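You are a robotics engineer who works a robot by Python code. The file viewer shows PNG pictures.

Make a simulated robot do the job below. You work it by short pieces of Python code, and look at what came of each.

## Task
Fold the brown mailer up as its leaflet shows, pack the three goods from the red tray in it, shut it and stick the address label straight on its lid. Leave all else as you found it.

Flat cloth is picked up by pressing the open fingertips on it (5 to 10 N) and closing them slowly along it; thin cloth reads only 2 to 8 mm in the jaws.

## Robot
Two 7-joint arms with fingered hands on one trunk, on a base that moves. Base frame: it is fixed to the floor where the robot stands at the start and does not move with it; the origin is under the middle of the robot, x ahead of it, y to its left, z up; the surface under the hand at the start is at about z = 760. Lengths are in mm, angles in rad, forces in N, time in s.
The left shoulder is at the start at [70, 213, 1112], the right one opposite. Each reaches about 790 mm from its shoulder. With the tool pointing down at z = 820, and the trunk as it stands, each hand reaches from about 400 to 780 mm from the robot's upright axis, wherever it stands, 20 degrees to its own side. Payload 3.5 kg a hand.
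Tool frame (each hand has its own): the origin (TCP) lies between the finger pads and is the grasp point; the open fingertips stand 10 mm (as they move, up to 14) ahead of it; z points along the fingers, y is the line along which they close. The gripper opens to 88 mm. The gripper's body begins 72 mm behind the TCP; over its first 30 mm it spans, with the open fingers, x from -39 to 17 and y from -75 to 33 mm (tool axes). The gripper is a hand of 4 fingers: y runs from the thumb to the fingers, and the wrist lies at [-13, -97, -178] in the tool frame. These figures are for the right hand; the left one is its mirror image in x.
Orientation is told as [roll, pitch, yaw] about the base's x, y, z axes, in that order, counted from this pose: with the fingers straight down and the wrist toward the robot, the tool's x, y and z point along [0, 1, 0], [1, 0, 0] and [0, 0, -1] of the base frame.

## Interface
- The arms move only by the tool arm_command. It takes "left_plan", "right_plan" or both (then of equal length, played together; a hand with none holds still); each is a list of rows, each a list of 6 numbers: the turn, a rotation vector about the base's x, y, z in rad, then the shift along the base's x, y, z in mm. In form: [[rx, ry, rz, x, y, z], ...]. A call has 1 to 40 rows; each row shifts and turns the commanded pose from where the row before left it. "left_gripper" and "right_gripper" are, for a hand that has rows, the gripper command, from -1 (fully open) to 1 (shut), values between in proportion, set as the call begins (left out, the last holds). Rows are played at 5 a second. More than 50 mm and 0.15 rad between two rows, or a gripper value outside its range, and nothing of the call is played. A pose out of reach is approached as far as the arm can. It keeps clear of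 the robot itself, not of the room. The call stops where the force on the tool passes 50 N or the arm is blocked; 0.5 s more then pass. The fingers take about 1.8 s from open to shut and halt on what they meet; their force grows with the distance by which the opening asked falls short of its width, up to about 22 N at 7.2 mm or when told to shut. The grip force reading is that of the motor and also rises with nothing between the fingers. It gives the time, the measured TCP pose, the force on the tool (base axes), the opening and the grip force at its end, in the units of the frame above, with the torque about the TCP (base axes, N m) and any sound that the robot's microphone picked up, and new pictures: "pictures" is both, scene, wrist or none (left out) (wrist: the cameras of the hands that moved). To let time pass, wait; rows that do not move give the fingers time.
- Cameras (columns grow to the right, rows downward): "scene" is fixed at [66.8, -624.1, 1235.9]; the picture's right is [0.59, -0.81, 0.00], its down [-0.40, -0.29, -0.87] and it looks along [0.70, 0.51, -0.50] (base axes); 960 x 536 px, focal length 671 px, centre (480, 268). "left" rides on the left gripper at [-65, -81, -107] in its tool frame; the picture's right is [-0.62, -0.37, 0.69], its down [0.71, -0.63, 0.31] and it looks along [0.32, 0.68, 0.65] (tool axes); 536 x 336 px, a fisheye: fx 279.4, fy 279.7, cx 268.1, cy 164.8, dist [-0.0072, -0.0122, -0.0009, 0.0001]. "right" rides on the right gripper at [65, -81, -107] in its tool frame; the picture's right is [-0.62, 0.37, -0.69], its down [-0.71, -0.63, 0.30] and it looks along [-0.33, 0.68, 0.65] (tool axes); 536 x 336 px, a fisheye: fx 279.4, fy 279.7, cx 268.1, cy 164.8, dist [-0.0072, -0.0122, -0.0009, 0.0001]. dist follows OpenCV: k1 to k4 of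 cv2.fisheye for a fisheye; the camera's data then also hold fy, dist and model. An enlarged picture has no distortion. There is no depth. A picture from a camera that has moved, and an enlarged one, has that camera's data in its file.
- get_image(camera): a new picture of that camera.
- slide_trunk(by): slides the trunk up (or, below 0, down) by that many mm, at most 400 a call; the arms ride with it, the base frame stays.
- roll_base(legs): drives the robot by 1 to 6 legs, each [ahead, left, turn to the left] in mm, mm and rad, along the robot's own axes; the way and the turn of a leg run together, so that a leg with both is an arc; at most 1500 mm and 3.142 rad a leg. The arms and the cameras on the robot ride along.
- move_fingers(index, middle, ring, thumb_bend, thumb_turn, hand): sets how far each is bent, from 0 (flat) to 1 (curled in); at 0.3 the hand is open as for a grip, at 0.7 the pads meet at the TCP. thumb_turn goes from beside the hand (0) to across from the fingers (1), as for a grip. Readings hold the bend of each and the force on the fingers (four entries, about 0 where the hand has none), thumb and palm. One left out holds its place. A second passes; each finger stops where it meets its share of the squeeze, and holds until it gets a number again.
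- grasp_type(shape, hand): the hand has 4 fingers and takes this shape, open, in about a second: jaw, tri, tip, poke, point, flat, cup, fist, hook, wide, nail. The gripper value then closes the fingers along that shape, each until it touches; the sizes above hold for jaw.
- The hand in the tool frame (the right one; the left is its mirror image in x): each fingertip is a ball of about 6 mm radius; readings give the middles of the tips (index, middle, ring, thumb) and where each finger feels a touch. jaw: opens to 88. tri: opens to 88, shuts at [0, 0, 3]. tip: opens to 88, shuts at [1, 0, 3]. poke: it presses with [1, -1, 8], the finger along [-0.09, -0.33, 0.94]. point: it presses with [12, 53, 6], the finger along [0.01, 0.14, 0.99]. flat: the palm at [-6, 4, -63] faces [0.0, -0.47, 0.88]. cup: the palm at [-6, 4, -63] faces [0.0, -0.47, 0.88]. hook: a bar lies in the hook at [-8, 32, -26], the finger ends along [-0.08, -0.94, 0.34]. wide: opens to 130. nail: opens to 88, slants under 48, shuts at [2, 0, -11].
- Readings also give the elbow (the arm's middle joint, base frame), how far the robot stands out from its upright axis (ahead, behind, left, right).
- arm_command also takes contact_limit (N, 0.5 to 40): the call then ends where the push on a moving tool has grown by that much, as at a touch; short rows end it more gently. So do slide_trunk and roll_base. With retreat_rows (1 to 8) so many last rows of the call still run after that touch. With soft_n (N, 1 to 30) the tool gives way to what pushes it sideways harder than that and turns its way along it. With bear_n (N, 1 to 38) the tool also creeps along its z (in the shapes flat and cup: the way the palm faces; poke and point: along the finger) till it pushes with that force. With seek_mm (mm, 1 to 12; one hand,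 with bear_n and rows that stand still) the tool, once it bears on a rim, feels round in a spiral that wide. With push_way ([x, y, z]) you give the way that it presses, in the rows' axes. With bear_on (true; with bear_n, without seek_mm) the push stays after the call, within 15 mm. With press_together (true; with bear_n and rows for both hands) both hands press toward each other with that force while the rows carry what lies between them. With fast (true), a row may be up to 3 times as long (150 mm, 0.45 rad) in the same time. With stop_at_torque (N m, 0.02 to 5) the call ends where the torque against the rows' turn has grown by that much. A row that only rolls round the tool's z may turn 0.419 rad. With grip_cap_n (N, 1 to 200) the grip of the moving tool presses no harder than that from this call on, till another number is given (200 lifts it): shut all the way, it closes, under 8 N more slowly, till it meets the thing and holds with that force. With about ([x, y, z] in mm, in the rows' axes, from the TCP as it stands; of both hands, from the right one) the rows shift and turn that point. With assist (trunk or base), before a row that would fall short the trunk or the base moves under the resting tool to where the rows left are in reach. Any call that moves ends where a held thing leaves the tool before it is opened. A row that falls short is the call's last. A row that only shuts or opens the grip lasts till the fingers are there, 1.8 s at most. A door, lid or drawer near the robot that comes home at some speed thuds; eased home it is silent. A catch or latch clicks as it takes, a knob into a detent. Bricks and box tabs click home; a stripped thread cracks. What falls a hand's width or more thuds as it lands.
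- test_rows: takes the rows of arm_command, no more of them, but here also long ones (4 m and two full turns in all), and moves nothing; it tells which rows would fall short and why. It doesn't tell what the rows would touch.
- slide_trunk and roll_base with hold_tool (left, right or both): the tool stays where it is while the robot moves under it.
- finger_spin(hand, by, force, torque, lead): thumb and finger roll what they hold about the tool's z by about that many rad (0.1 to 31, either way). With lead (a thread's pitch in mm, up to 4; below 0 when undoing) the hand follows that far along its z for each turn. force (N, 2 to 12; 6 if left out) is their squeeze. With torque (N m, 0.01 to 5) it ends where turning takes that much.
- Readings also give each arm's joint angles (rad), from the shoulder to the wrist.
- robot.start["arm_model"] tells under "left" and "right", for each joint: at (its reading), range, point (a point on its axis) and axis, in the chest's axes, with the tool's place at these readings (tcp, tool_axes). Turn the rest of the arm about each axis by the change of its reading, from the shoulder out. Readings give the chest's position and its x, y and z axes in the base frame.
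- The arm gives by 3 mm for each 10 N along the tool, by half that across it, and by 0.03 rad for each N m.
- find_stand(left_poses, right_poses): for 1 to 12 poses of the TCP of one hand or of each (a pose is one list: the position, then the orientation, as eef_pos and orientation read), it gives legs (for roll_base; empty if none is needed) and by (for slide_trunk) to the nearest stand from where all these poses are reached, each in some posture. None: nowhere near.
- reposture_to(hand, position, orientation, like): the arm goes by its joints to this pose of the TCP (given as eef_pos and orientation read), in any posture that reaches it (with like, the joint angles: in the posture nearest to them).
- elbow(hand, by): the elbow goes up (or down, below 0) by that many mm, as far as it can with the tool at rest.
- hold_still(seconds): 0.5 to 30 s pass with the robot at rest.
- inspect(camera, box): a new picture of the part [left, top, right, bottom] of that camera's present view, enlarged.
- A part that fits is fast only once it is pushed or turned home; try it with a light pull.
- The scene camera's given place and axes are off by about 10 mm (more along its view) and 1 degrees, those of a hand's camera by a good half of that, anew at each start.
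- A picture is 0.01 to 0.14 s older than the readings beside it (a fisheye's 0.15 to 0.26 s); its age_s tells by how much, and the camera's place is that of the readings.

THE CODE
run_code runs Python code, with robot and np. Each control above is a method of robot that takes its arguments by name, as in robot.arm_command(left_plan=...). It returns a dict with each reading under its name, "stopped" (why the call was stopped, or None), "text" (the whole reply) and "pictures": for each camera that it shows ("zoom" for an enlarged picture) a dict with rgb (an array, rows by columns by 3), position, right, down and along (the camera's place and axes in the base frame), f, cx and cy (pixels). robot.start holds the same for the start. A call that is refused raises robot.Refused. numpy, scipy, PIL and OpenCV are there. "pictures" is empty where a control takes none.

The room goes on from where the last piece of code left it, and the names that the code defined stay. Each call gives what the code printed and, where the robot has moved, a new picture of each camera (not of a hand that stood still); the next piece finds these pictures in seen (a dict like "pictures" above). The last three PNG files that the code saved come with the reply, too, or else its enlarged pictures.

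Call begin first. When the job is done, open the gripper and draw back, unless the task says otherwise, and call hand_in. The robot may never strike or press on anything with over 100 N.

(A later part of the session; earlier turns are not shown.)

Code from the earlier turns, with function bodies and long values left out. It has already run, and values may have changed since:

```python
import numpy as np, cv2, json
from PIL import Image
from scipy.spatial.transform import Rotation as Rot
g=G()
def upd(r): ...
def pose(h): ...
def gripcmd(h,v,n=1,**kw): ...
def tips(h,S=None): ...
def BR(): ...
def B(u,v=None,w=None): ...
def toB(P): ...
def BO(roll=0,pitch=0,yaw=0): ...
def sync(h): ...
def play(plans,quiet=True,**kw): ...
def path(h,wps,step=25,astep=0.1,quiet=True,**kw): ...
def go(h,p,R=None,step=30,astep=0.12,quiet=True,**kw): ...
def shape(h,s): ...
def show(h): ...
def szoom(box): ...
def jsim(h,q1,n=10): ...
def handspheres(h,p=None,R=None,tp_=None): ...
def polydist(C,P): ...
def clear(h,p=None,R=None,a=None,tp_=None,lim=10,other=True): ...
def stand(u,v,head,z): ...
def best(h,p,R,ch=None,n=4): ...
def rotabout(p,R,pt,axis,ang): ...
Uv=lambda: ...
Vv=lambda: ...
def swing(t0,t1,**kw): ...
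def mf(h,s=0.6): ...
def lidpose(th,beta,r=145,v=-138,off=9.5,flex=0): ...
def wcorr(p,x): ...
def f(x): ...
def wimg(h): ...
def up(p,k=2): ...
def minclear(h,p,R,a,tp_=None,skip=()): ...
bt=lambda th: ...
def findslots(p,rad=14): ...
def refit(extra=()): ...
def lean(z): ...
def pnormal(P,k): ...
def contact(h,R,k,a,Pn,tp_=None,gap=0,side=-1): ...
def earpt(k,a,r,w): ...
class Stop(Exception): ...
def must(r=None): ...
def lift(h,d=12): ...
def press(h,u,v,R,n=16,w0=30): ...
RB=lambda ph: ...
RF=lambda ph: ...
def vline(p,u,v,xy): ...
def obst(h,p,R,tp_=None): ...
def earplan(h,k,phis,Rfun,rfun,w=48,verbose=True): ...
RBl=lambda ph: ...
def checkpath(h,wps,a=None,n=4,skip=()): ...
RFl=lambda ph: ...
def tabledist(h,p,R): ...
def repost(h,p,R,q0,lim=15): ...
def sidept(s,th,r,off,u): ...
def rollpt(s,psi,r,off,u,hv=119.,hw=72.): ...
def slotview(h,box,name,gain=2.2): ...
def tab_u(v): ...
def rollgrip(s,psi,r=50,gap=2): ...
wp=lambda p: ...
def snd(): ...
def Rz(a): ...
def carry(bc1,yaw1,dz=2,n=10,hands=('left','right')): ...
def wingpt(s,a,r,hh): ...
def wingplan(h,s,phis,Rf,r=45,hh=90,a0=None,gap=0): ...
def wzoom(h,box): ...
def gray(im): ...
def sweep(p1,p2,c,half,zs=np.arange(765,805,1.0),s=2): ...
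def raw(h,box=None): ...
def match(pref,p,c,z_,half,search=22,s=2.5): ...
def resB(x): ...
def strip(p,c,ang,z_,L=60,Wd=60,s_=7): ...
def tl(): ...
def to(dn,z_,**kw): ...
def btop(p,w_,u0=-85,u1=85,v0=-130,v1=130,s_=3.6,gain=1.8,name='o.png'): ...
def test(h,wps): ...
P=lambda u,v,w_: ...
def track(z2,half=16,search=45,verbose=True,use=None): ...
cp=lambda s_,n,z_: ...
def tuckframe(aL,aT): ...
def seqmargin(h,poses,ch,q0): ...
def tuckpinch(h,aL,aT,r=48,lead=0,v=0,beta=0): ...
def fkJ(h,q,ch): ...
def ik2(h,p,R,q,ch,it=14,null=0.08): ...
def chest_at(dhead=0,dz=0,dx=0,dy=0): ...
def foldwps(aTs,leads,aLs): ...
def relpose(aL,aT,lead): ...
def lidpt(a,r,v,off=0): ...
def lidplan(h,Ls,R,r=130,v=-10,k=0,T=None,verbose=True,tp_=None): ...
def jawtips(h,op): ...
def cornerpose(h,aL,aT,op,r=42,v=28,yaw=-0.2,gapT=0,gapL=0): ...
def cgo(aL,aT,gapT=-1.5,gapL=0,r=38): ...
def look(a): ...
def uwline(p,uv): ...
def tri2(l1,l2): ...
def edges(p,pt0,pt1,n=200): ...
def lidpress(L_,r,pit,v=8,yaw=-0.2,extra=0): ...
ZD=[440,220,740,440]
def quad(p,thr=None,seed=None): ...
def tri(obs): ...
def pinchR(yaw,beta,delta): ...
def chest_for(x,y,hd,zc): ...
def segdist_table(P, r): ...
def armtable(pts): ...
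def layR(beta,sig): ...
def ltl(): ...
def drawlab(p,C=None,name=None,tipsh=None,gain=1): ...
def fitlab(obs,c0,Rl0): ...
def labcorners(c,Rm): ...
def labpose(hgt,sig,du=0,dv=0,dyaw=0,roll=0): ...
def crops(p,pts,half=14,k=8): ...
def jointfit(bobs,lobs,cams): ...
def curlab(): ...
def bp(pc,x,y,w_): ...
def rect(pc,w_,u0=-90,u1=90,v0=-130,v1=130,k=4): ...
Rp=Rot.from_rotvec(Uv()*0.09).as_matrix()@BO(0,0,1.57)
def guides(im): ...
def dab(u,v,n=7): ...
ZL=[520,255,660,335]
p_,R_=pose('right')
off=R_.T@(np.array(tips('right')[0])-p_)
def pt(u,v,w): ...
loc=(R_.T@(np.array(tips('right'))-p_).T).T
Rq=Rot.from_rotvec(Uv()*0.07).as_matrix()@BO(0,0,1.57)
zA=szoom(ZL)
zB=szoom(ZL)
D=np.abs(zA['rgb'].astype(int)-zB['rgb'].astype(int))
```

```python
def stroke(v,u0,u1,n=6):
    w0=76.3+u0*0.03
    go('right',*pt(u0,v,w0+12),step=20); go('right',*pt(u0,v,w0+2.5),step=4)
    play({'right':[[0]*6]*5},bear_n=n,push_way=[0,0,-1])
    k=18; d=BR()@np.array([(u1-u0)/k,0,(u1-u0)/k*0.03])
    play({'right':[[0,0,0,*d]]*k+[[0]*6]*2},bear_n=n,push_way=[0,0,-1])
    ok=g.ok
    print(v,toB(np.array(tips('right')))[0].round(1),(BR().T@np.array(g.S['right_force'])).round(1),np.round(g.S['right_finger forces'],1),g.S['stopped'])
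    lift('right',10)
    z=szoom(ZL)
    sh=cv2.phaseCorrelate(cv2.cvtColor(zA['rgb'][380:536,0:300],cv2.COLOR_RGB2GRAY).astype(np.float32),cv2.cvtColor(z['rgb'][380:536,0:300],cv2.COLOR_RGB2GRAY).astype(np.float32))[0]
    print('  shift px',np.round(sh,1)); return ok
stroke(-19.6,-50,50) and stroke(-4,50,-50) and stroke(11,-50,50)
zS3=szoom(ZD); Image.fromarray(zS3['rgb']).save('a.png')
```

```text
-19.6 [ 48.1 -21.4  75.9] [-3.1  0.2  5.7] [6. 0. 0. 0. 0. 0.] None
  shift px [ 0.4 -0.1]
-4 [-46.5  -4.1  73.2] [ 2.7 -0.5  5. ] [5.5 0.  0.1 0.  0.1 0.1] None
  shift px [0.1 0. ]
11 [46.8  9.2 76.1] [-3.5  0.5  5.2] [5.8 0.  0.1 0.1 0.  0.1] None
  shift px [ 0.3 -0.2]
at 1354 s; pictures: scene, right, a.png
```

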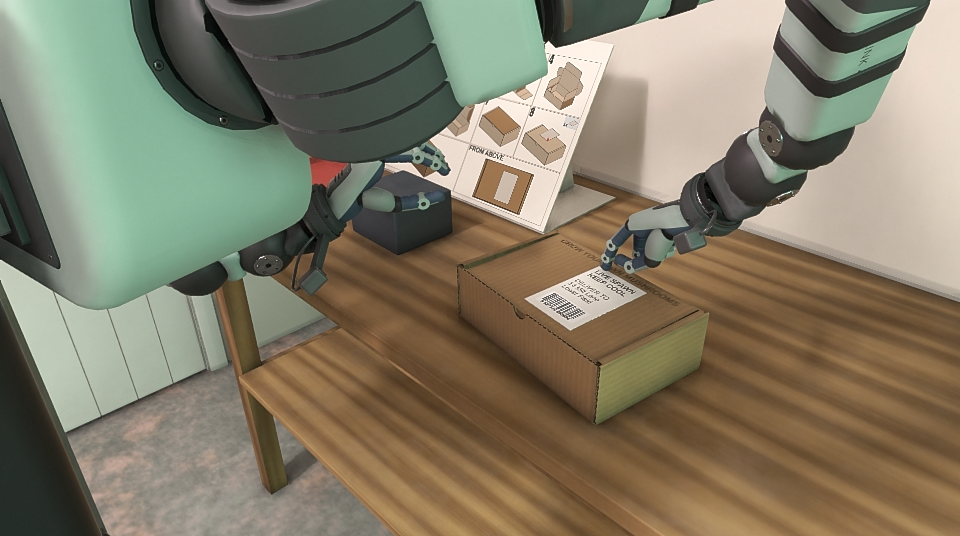

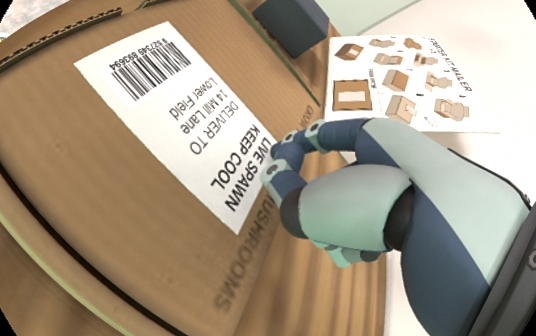

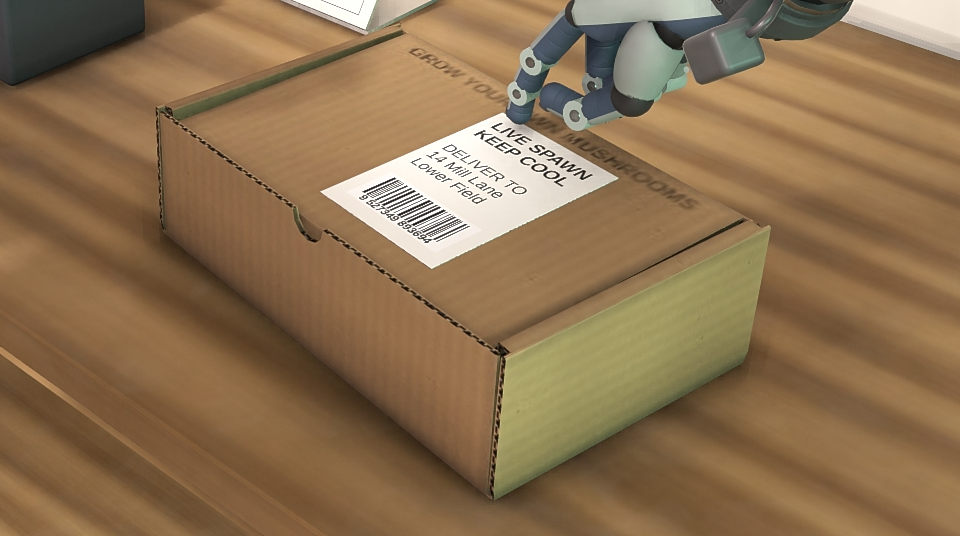

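```python
stroke(-35,50,-50) and stroke(-50,-50,50)
sync('right')
wps=[(B(50,-110,130),None),(B(70,-160,190),BO(0,0,1.57))]
test('right',wps); print(g.reach)
if g.reach:
    path('right',wps,step=20)
    shape('right','jaw'); gripcmd('right',-1,n=2,grip_cap_n=200); sync('right')
show('right'); show('left')
print(toB(np.array(tips('left'))).round(1), np.array(tips('left')).round(0), g.S['left_elbow'])
zS3=szoom(ZD); Image.fromarray(zS3['rgb']).save('a.png')
wR3=wzoom('right',[40,0,300,240]); Image.fromarray(wR3['rgb']).resize((1072,1072),Image.LANCZOS).save('b.png')
```

```text
-35 [-47.4 -36.8  74. ] [1.6 0.5 5.5] [5.4 0.  0.  0.1 0.  0.1] None
  shift px [ 0.1 -0.1]
-50 [ 48.6 -51.8  76.4] [-2.1 -0.7  6. ] [6.1 0.  0.  0.  0.  0. ] None
  shift px [ 0.4 -0.3]
every row is in reach
True
r tcp [70.0, -161.0, 189.9] tips [[63.8, -113.5, 186.7], [78.7, -110.6, 186.6], [92.4, -111.0, 189.6], [70.1, -212.3, 189.3]] F [-0.7, 0.6, 0.4] ff [0.0, 0.1, 0.1, 0.0, 0.0, 0.1] w 82.3 q [2.55, 0.75, -0.19, 1.79, -0.2, -0.7, -1.71]
l tcp [-109.3, 108.2, 193.6] tips [[-105.5, 101.0, 207.3], [-99.7, 114.6, 207.4], [-96.1, 129.6, 208.5], [-110.6, 108.5, 177.0]] F [-0.4, -0.8, 0.1] ff [0.0, 0.0, 0.0, 0.1, 0.1, 0.1] w 17.9 q [0.32, 0.7, 1.6, 2.1, -0.92, -0.29, -2.74]
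[[-105.5  101.   207.3]
 [ -99.7  114.6  207.4]
 [ -96.1  129.6  208.5]
 [-110.6  108.5  177. ]] [[ 589. -198.  970.]
 [ 599. -187.  970.]
 [ 607. -174.  972.]
 [ 586. -189.  940.]] [366.0, 201.9, 947.7]
at 1374 s; pictures: scene, right, a.png, b.png
```

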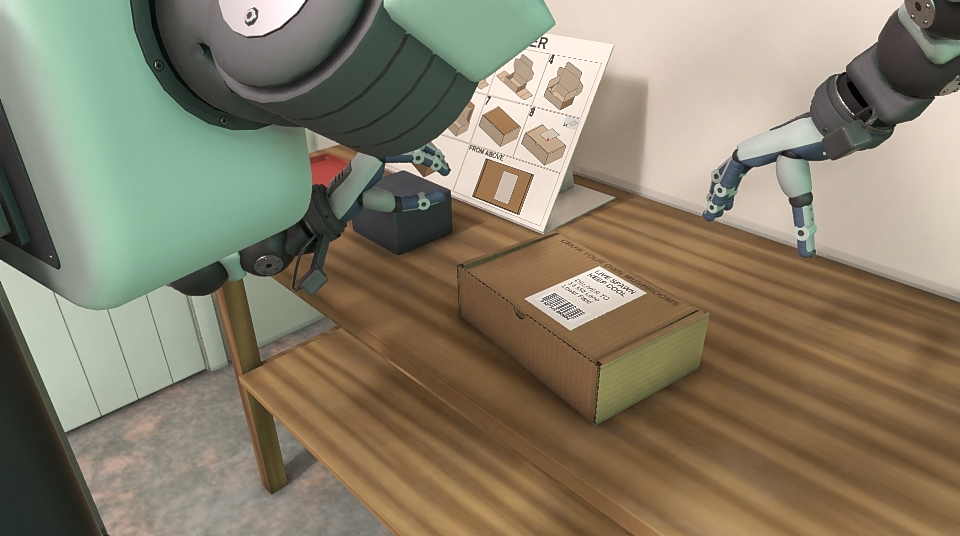

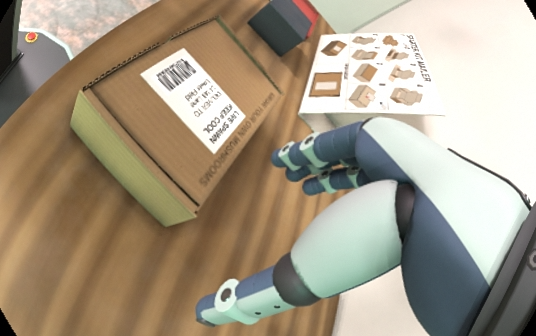

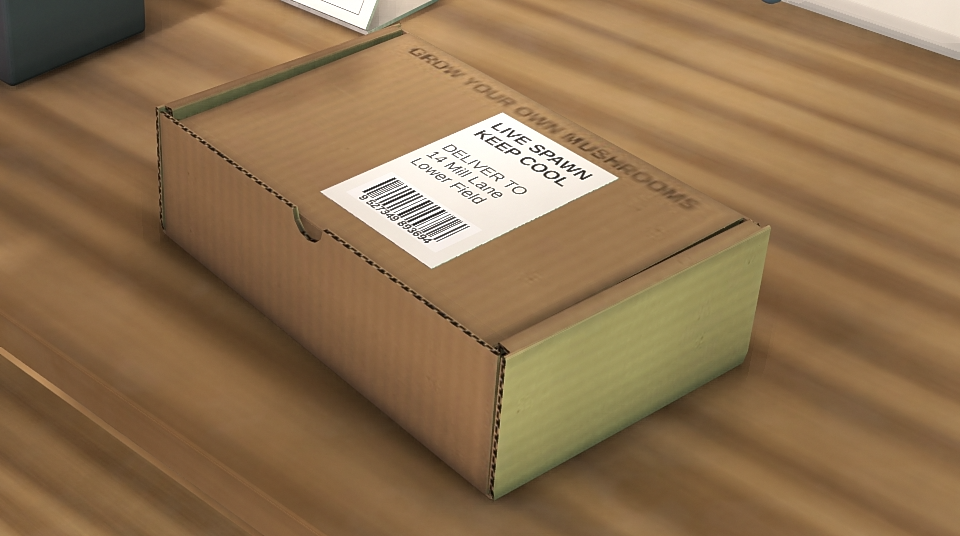

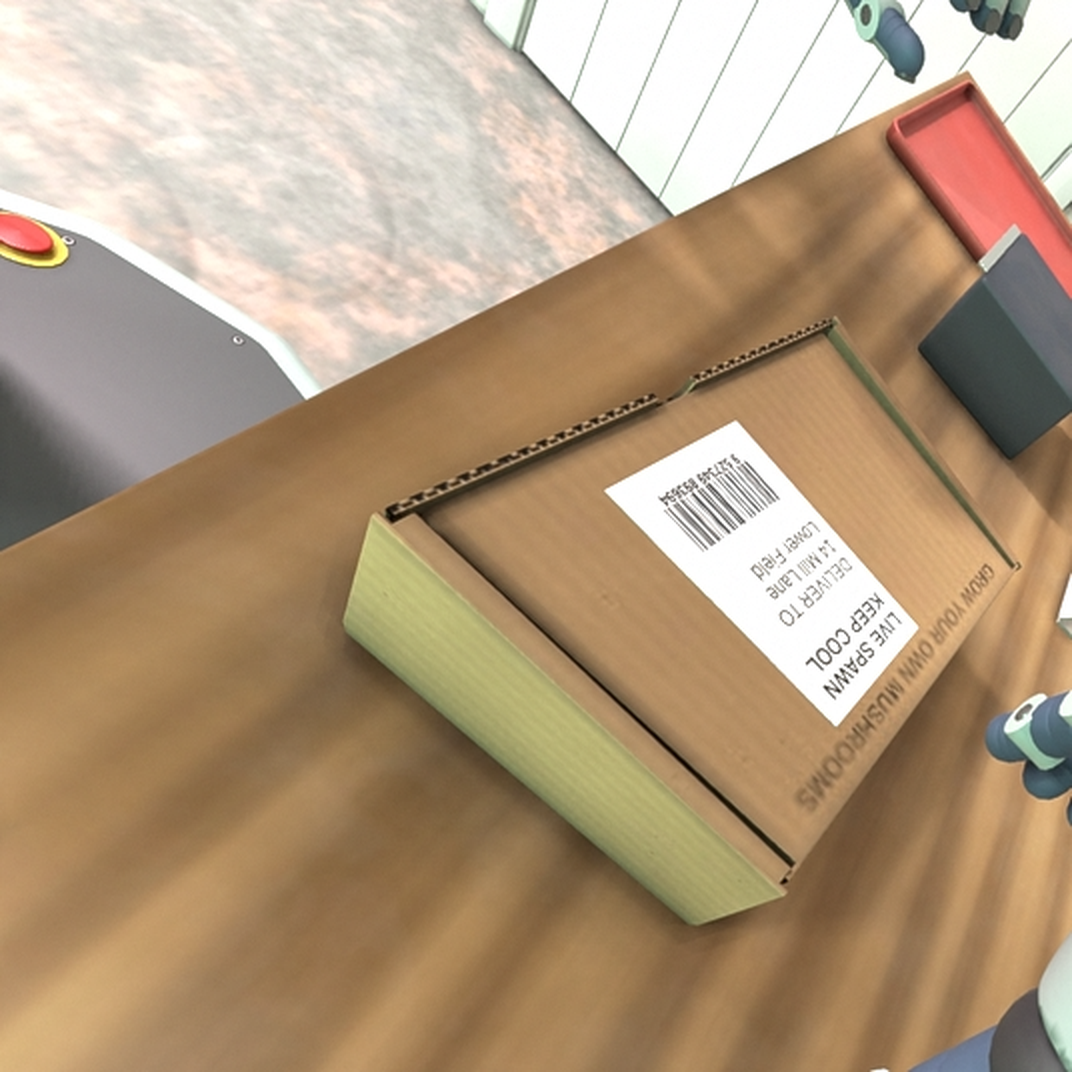

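```python
gripcmd('left',-1,n=2,grip_cap_n=200); sync('left')
wl_=[(g.cmd['left'][0]+np.array([-10,60,60.]),None)]
test('left',wl_); print(g.reach)
if g.reach: path('left',wl_,step=20)
sync('right'); wr_=[(g.cmd['right'][0]+np.array([-40,-20,70.]),None)]
test('right',wr_); print(g.reach)
if g.reach: path('right',wr_,step=20)
zA=szoom(ZD); upd(robot.hold_still(seconds=8)); snd(); zB=szoom(ZD)
show('left'); show('right')
print('change',(np.abs(zA['rgb'].astype(int)-zB['rgb'].astype(int)).max(2)>30).mean())
s0=robot.start['pictures']['scene']['rgb']; s1=robot.get_image(camera='scene')['pictures']['scene']['rgb']
Image.fromarray(np.vstack([s0,s1])).save('a.png')
Image.fromarray(((s0.astype(int)+s1)//2).astype(np.uint8)).save('b.png')
Image.fromarray(zB['rgb']).save('c.png')
```

```text
every row is in reach
True
every row is in reach
True
l tcp [-139.4, 161.2, 252.6] tips [[-128.8, 153.1, 299.4], [-122.6, 164.8, 300.7], [-119.5, 179.6, 301.2], [-148.1, 164.0, 202.6]] F [-0.1, 0.1, 0.4] ff [0.1, 0.0, 0.0, 0.0, 0.0, 0.0] w 87.3 q [0.37, 0.98, 1.59, 2.38, -0.92, -0.25, -2.72]
r tcp [38.5, -193.7, 260.5] tips [[32.4, -145.7, 257.3], [47.2, -143.4, 257.2], [60.9, -143.7, 260.2], [38.6, -245.0, 259.9]] F [-0.1, -0.0, -0.8] ff [0.0, 0.0, 0.0, 0.0, 0.0, 0.1] w 82.2 q [2.9, 0.72, -0.38, 1.9, -0.14, -0.84, -1.71]
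change 0.0
at 1386 s; pictures: scene, right, left, a.png, b.png, c.png
```

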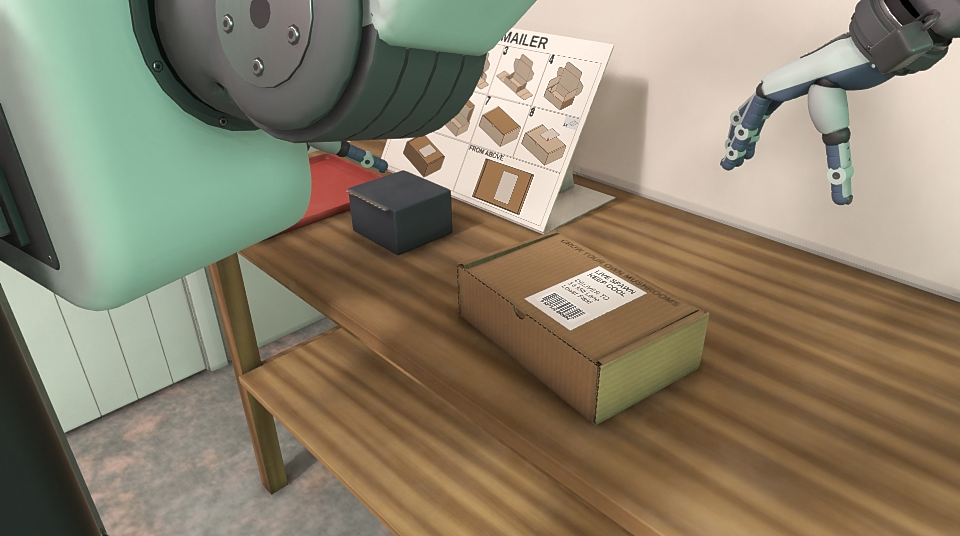

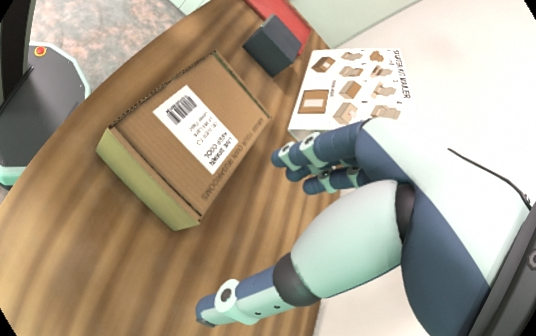

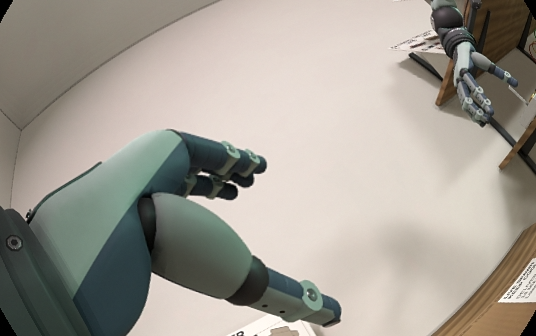

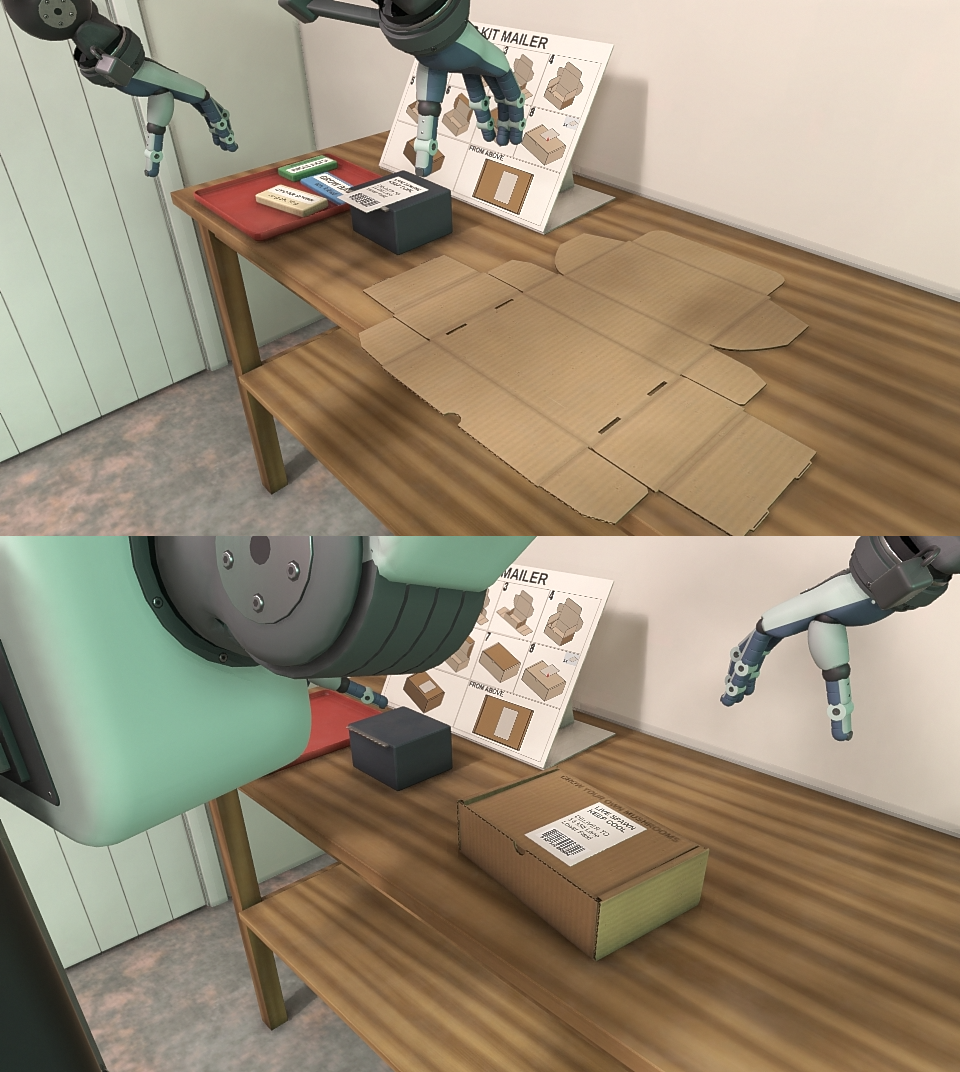

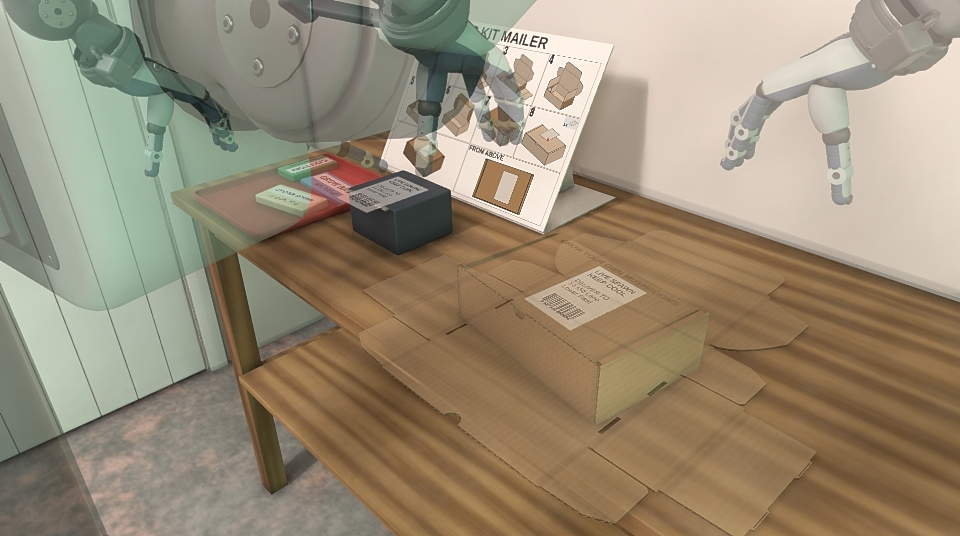

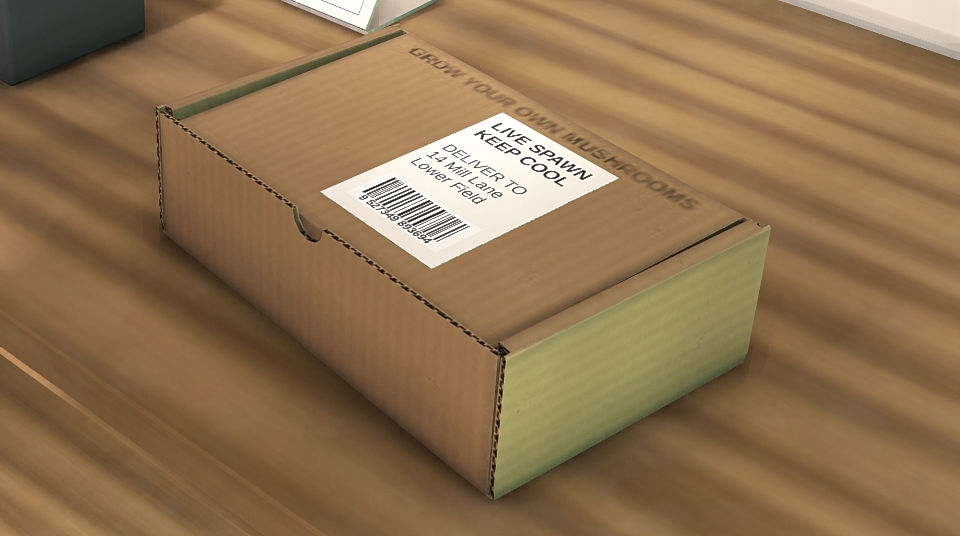

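Request:
hand_in()

```text
Handed in.
```

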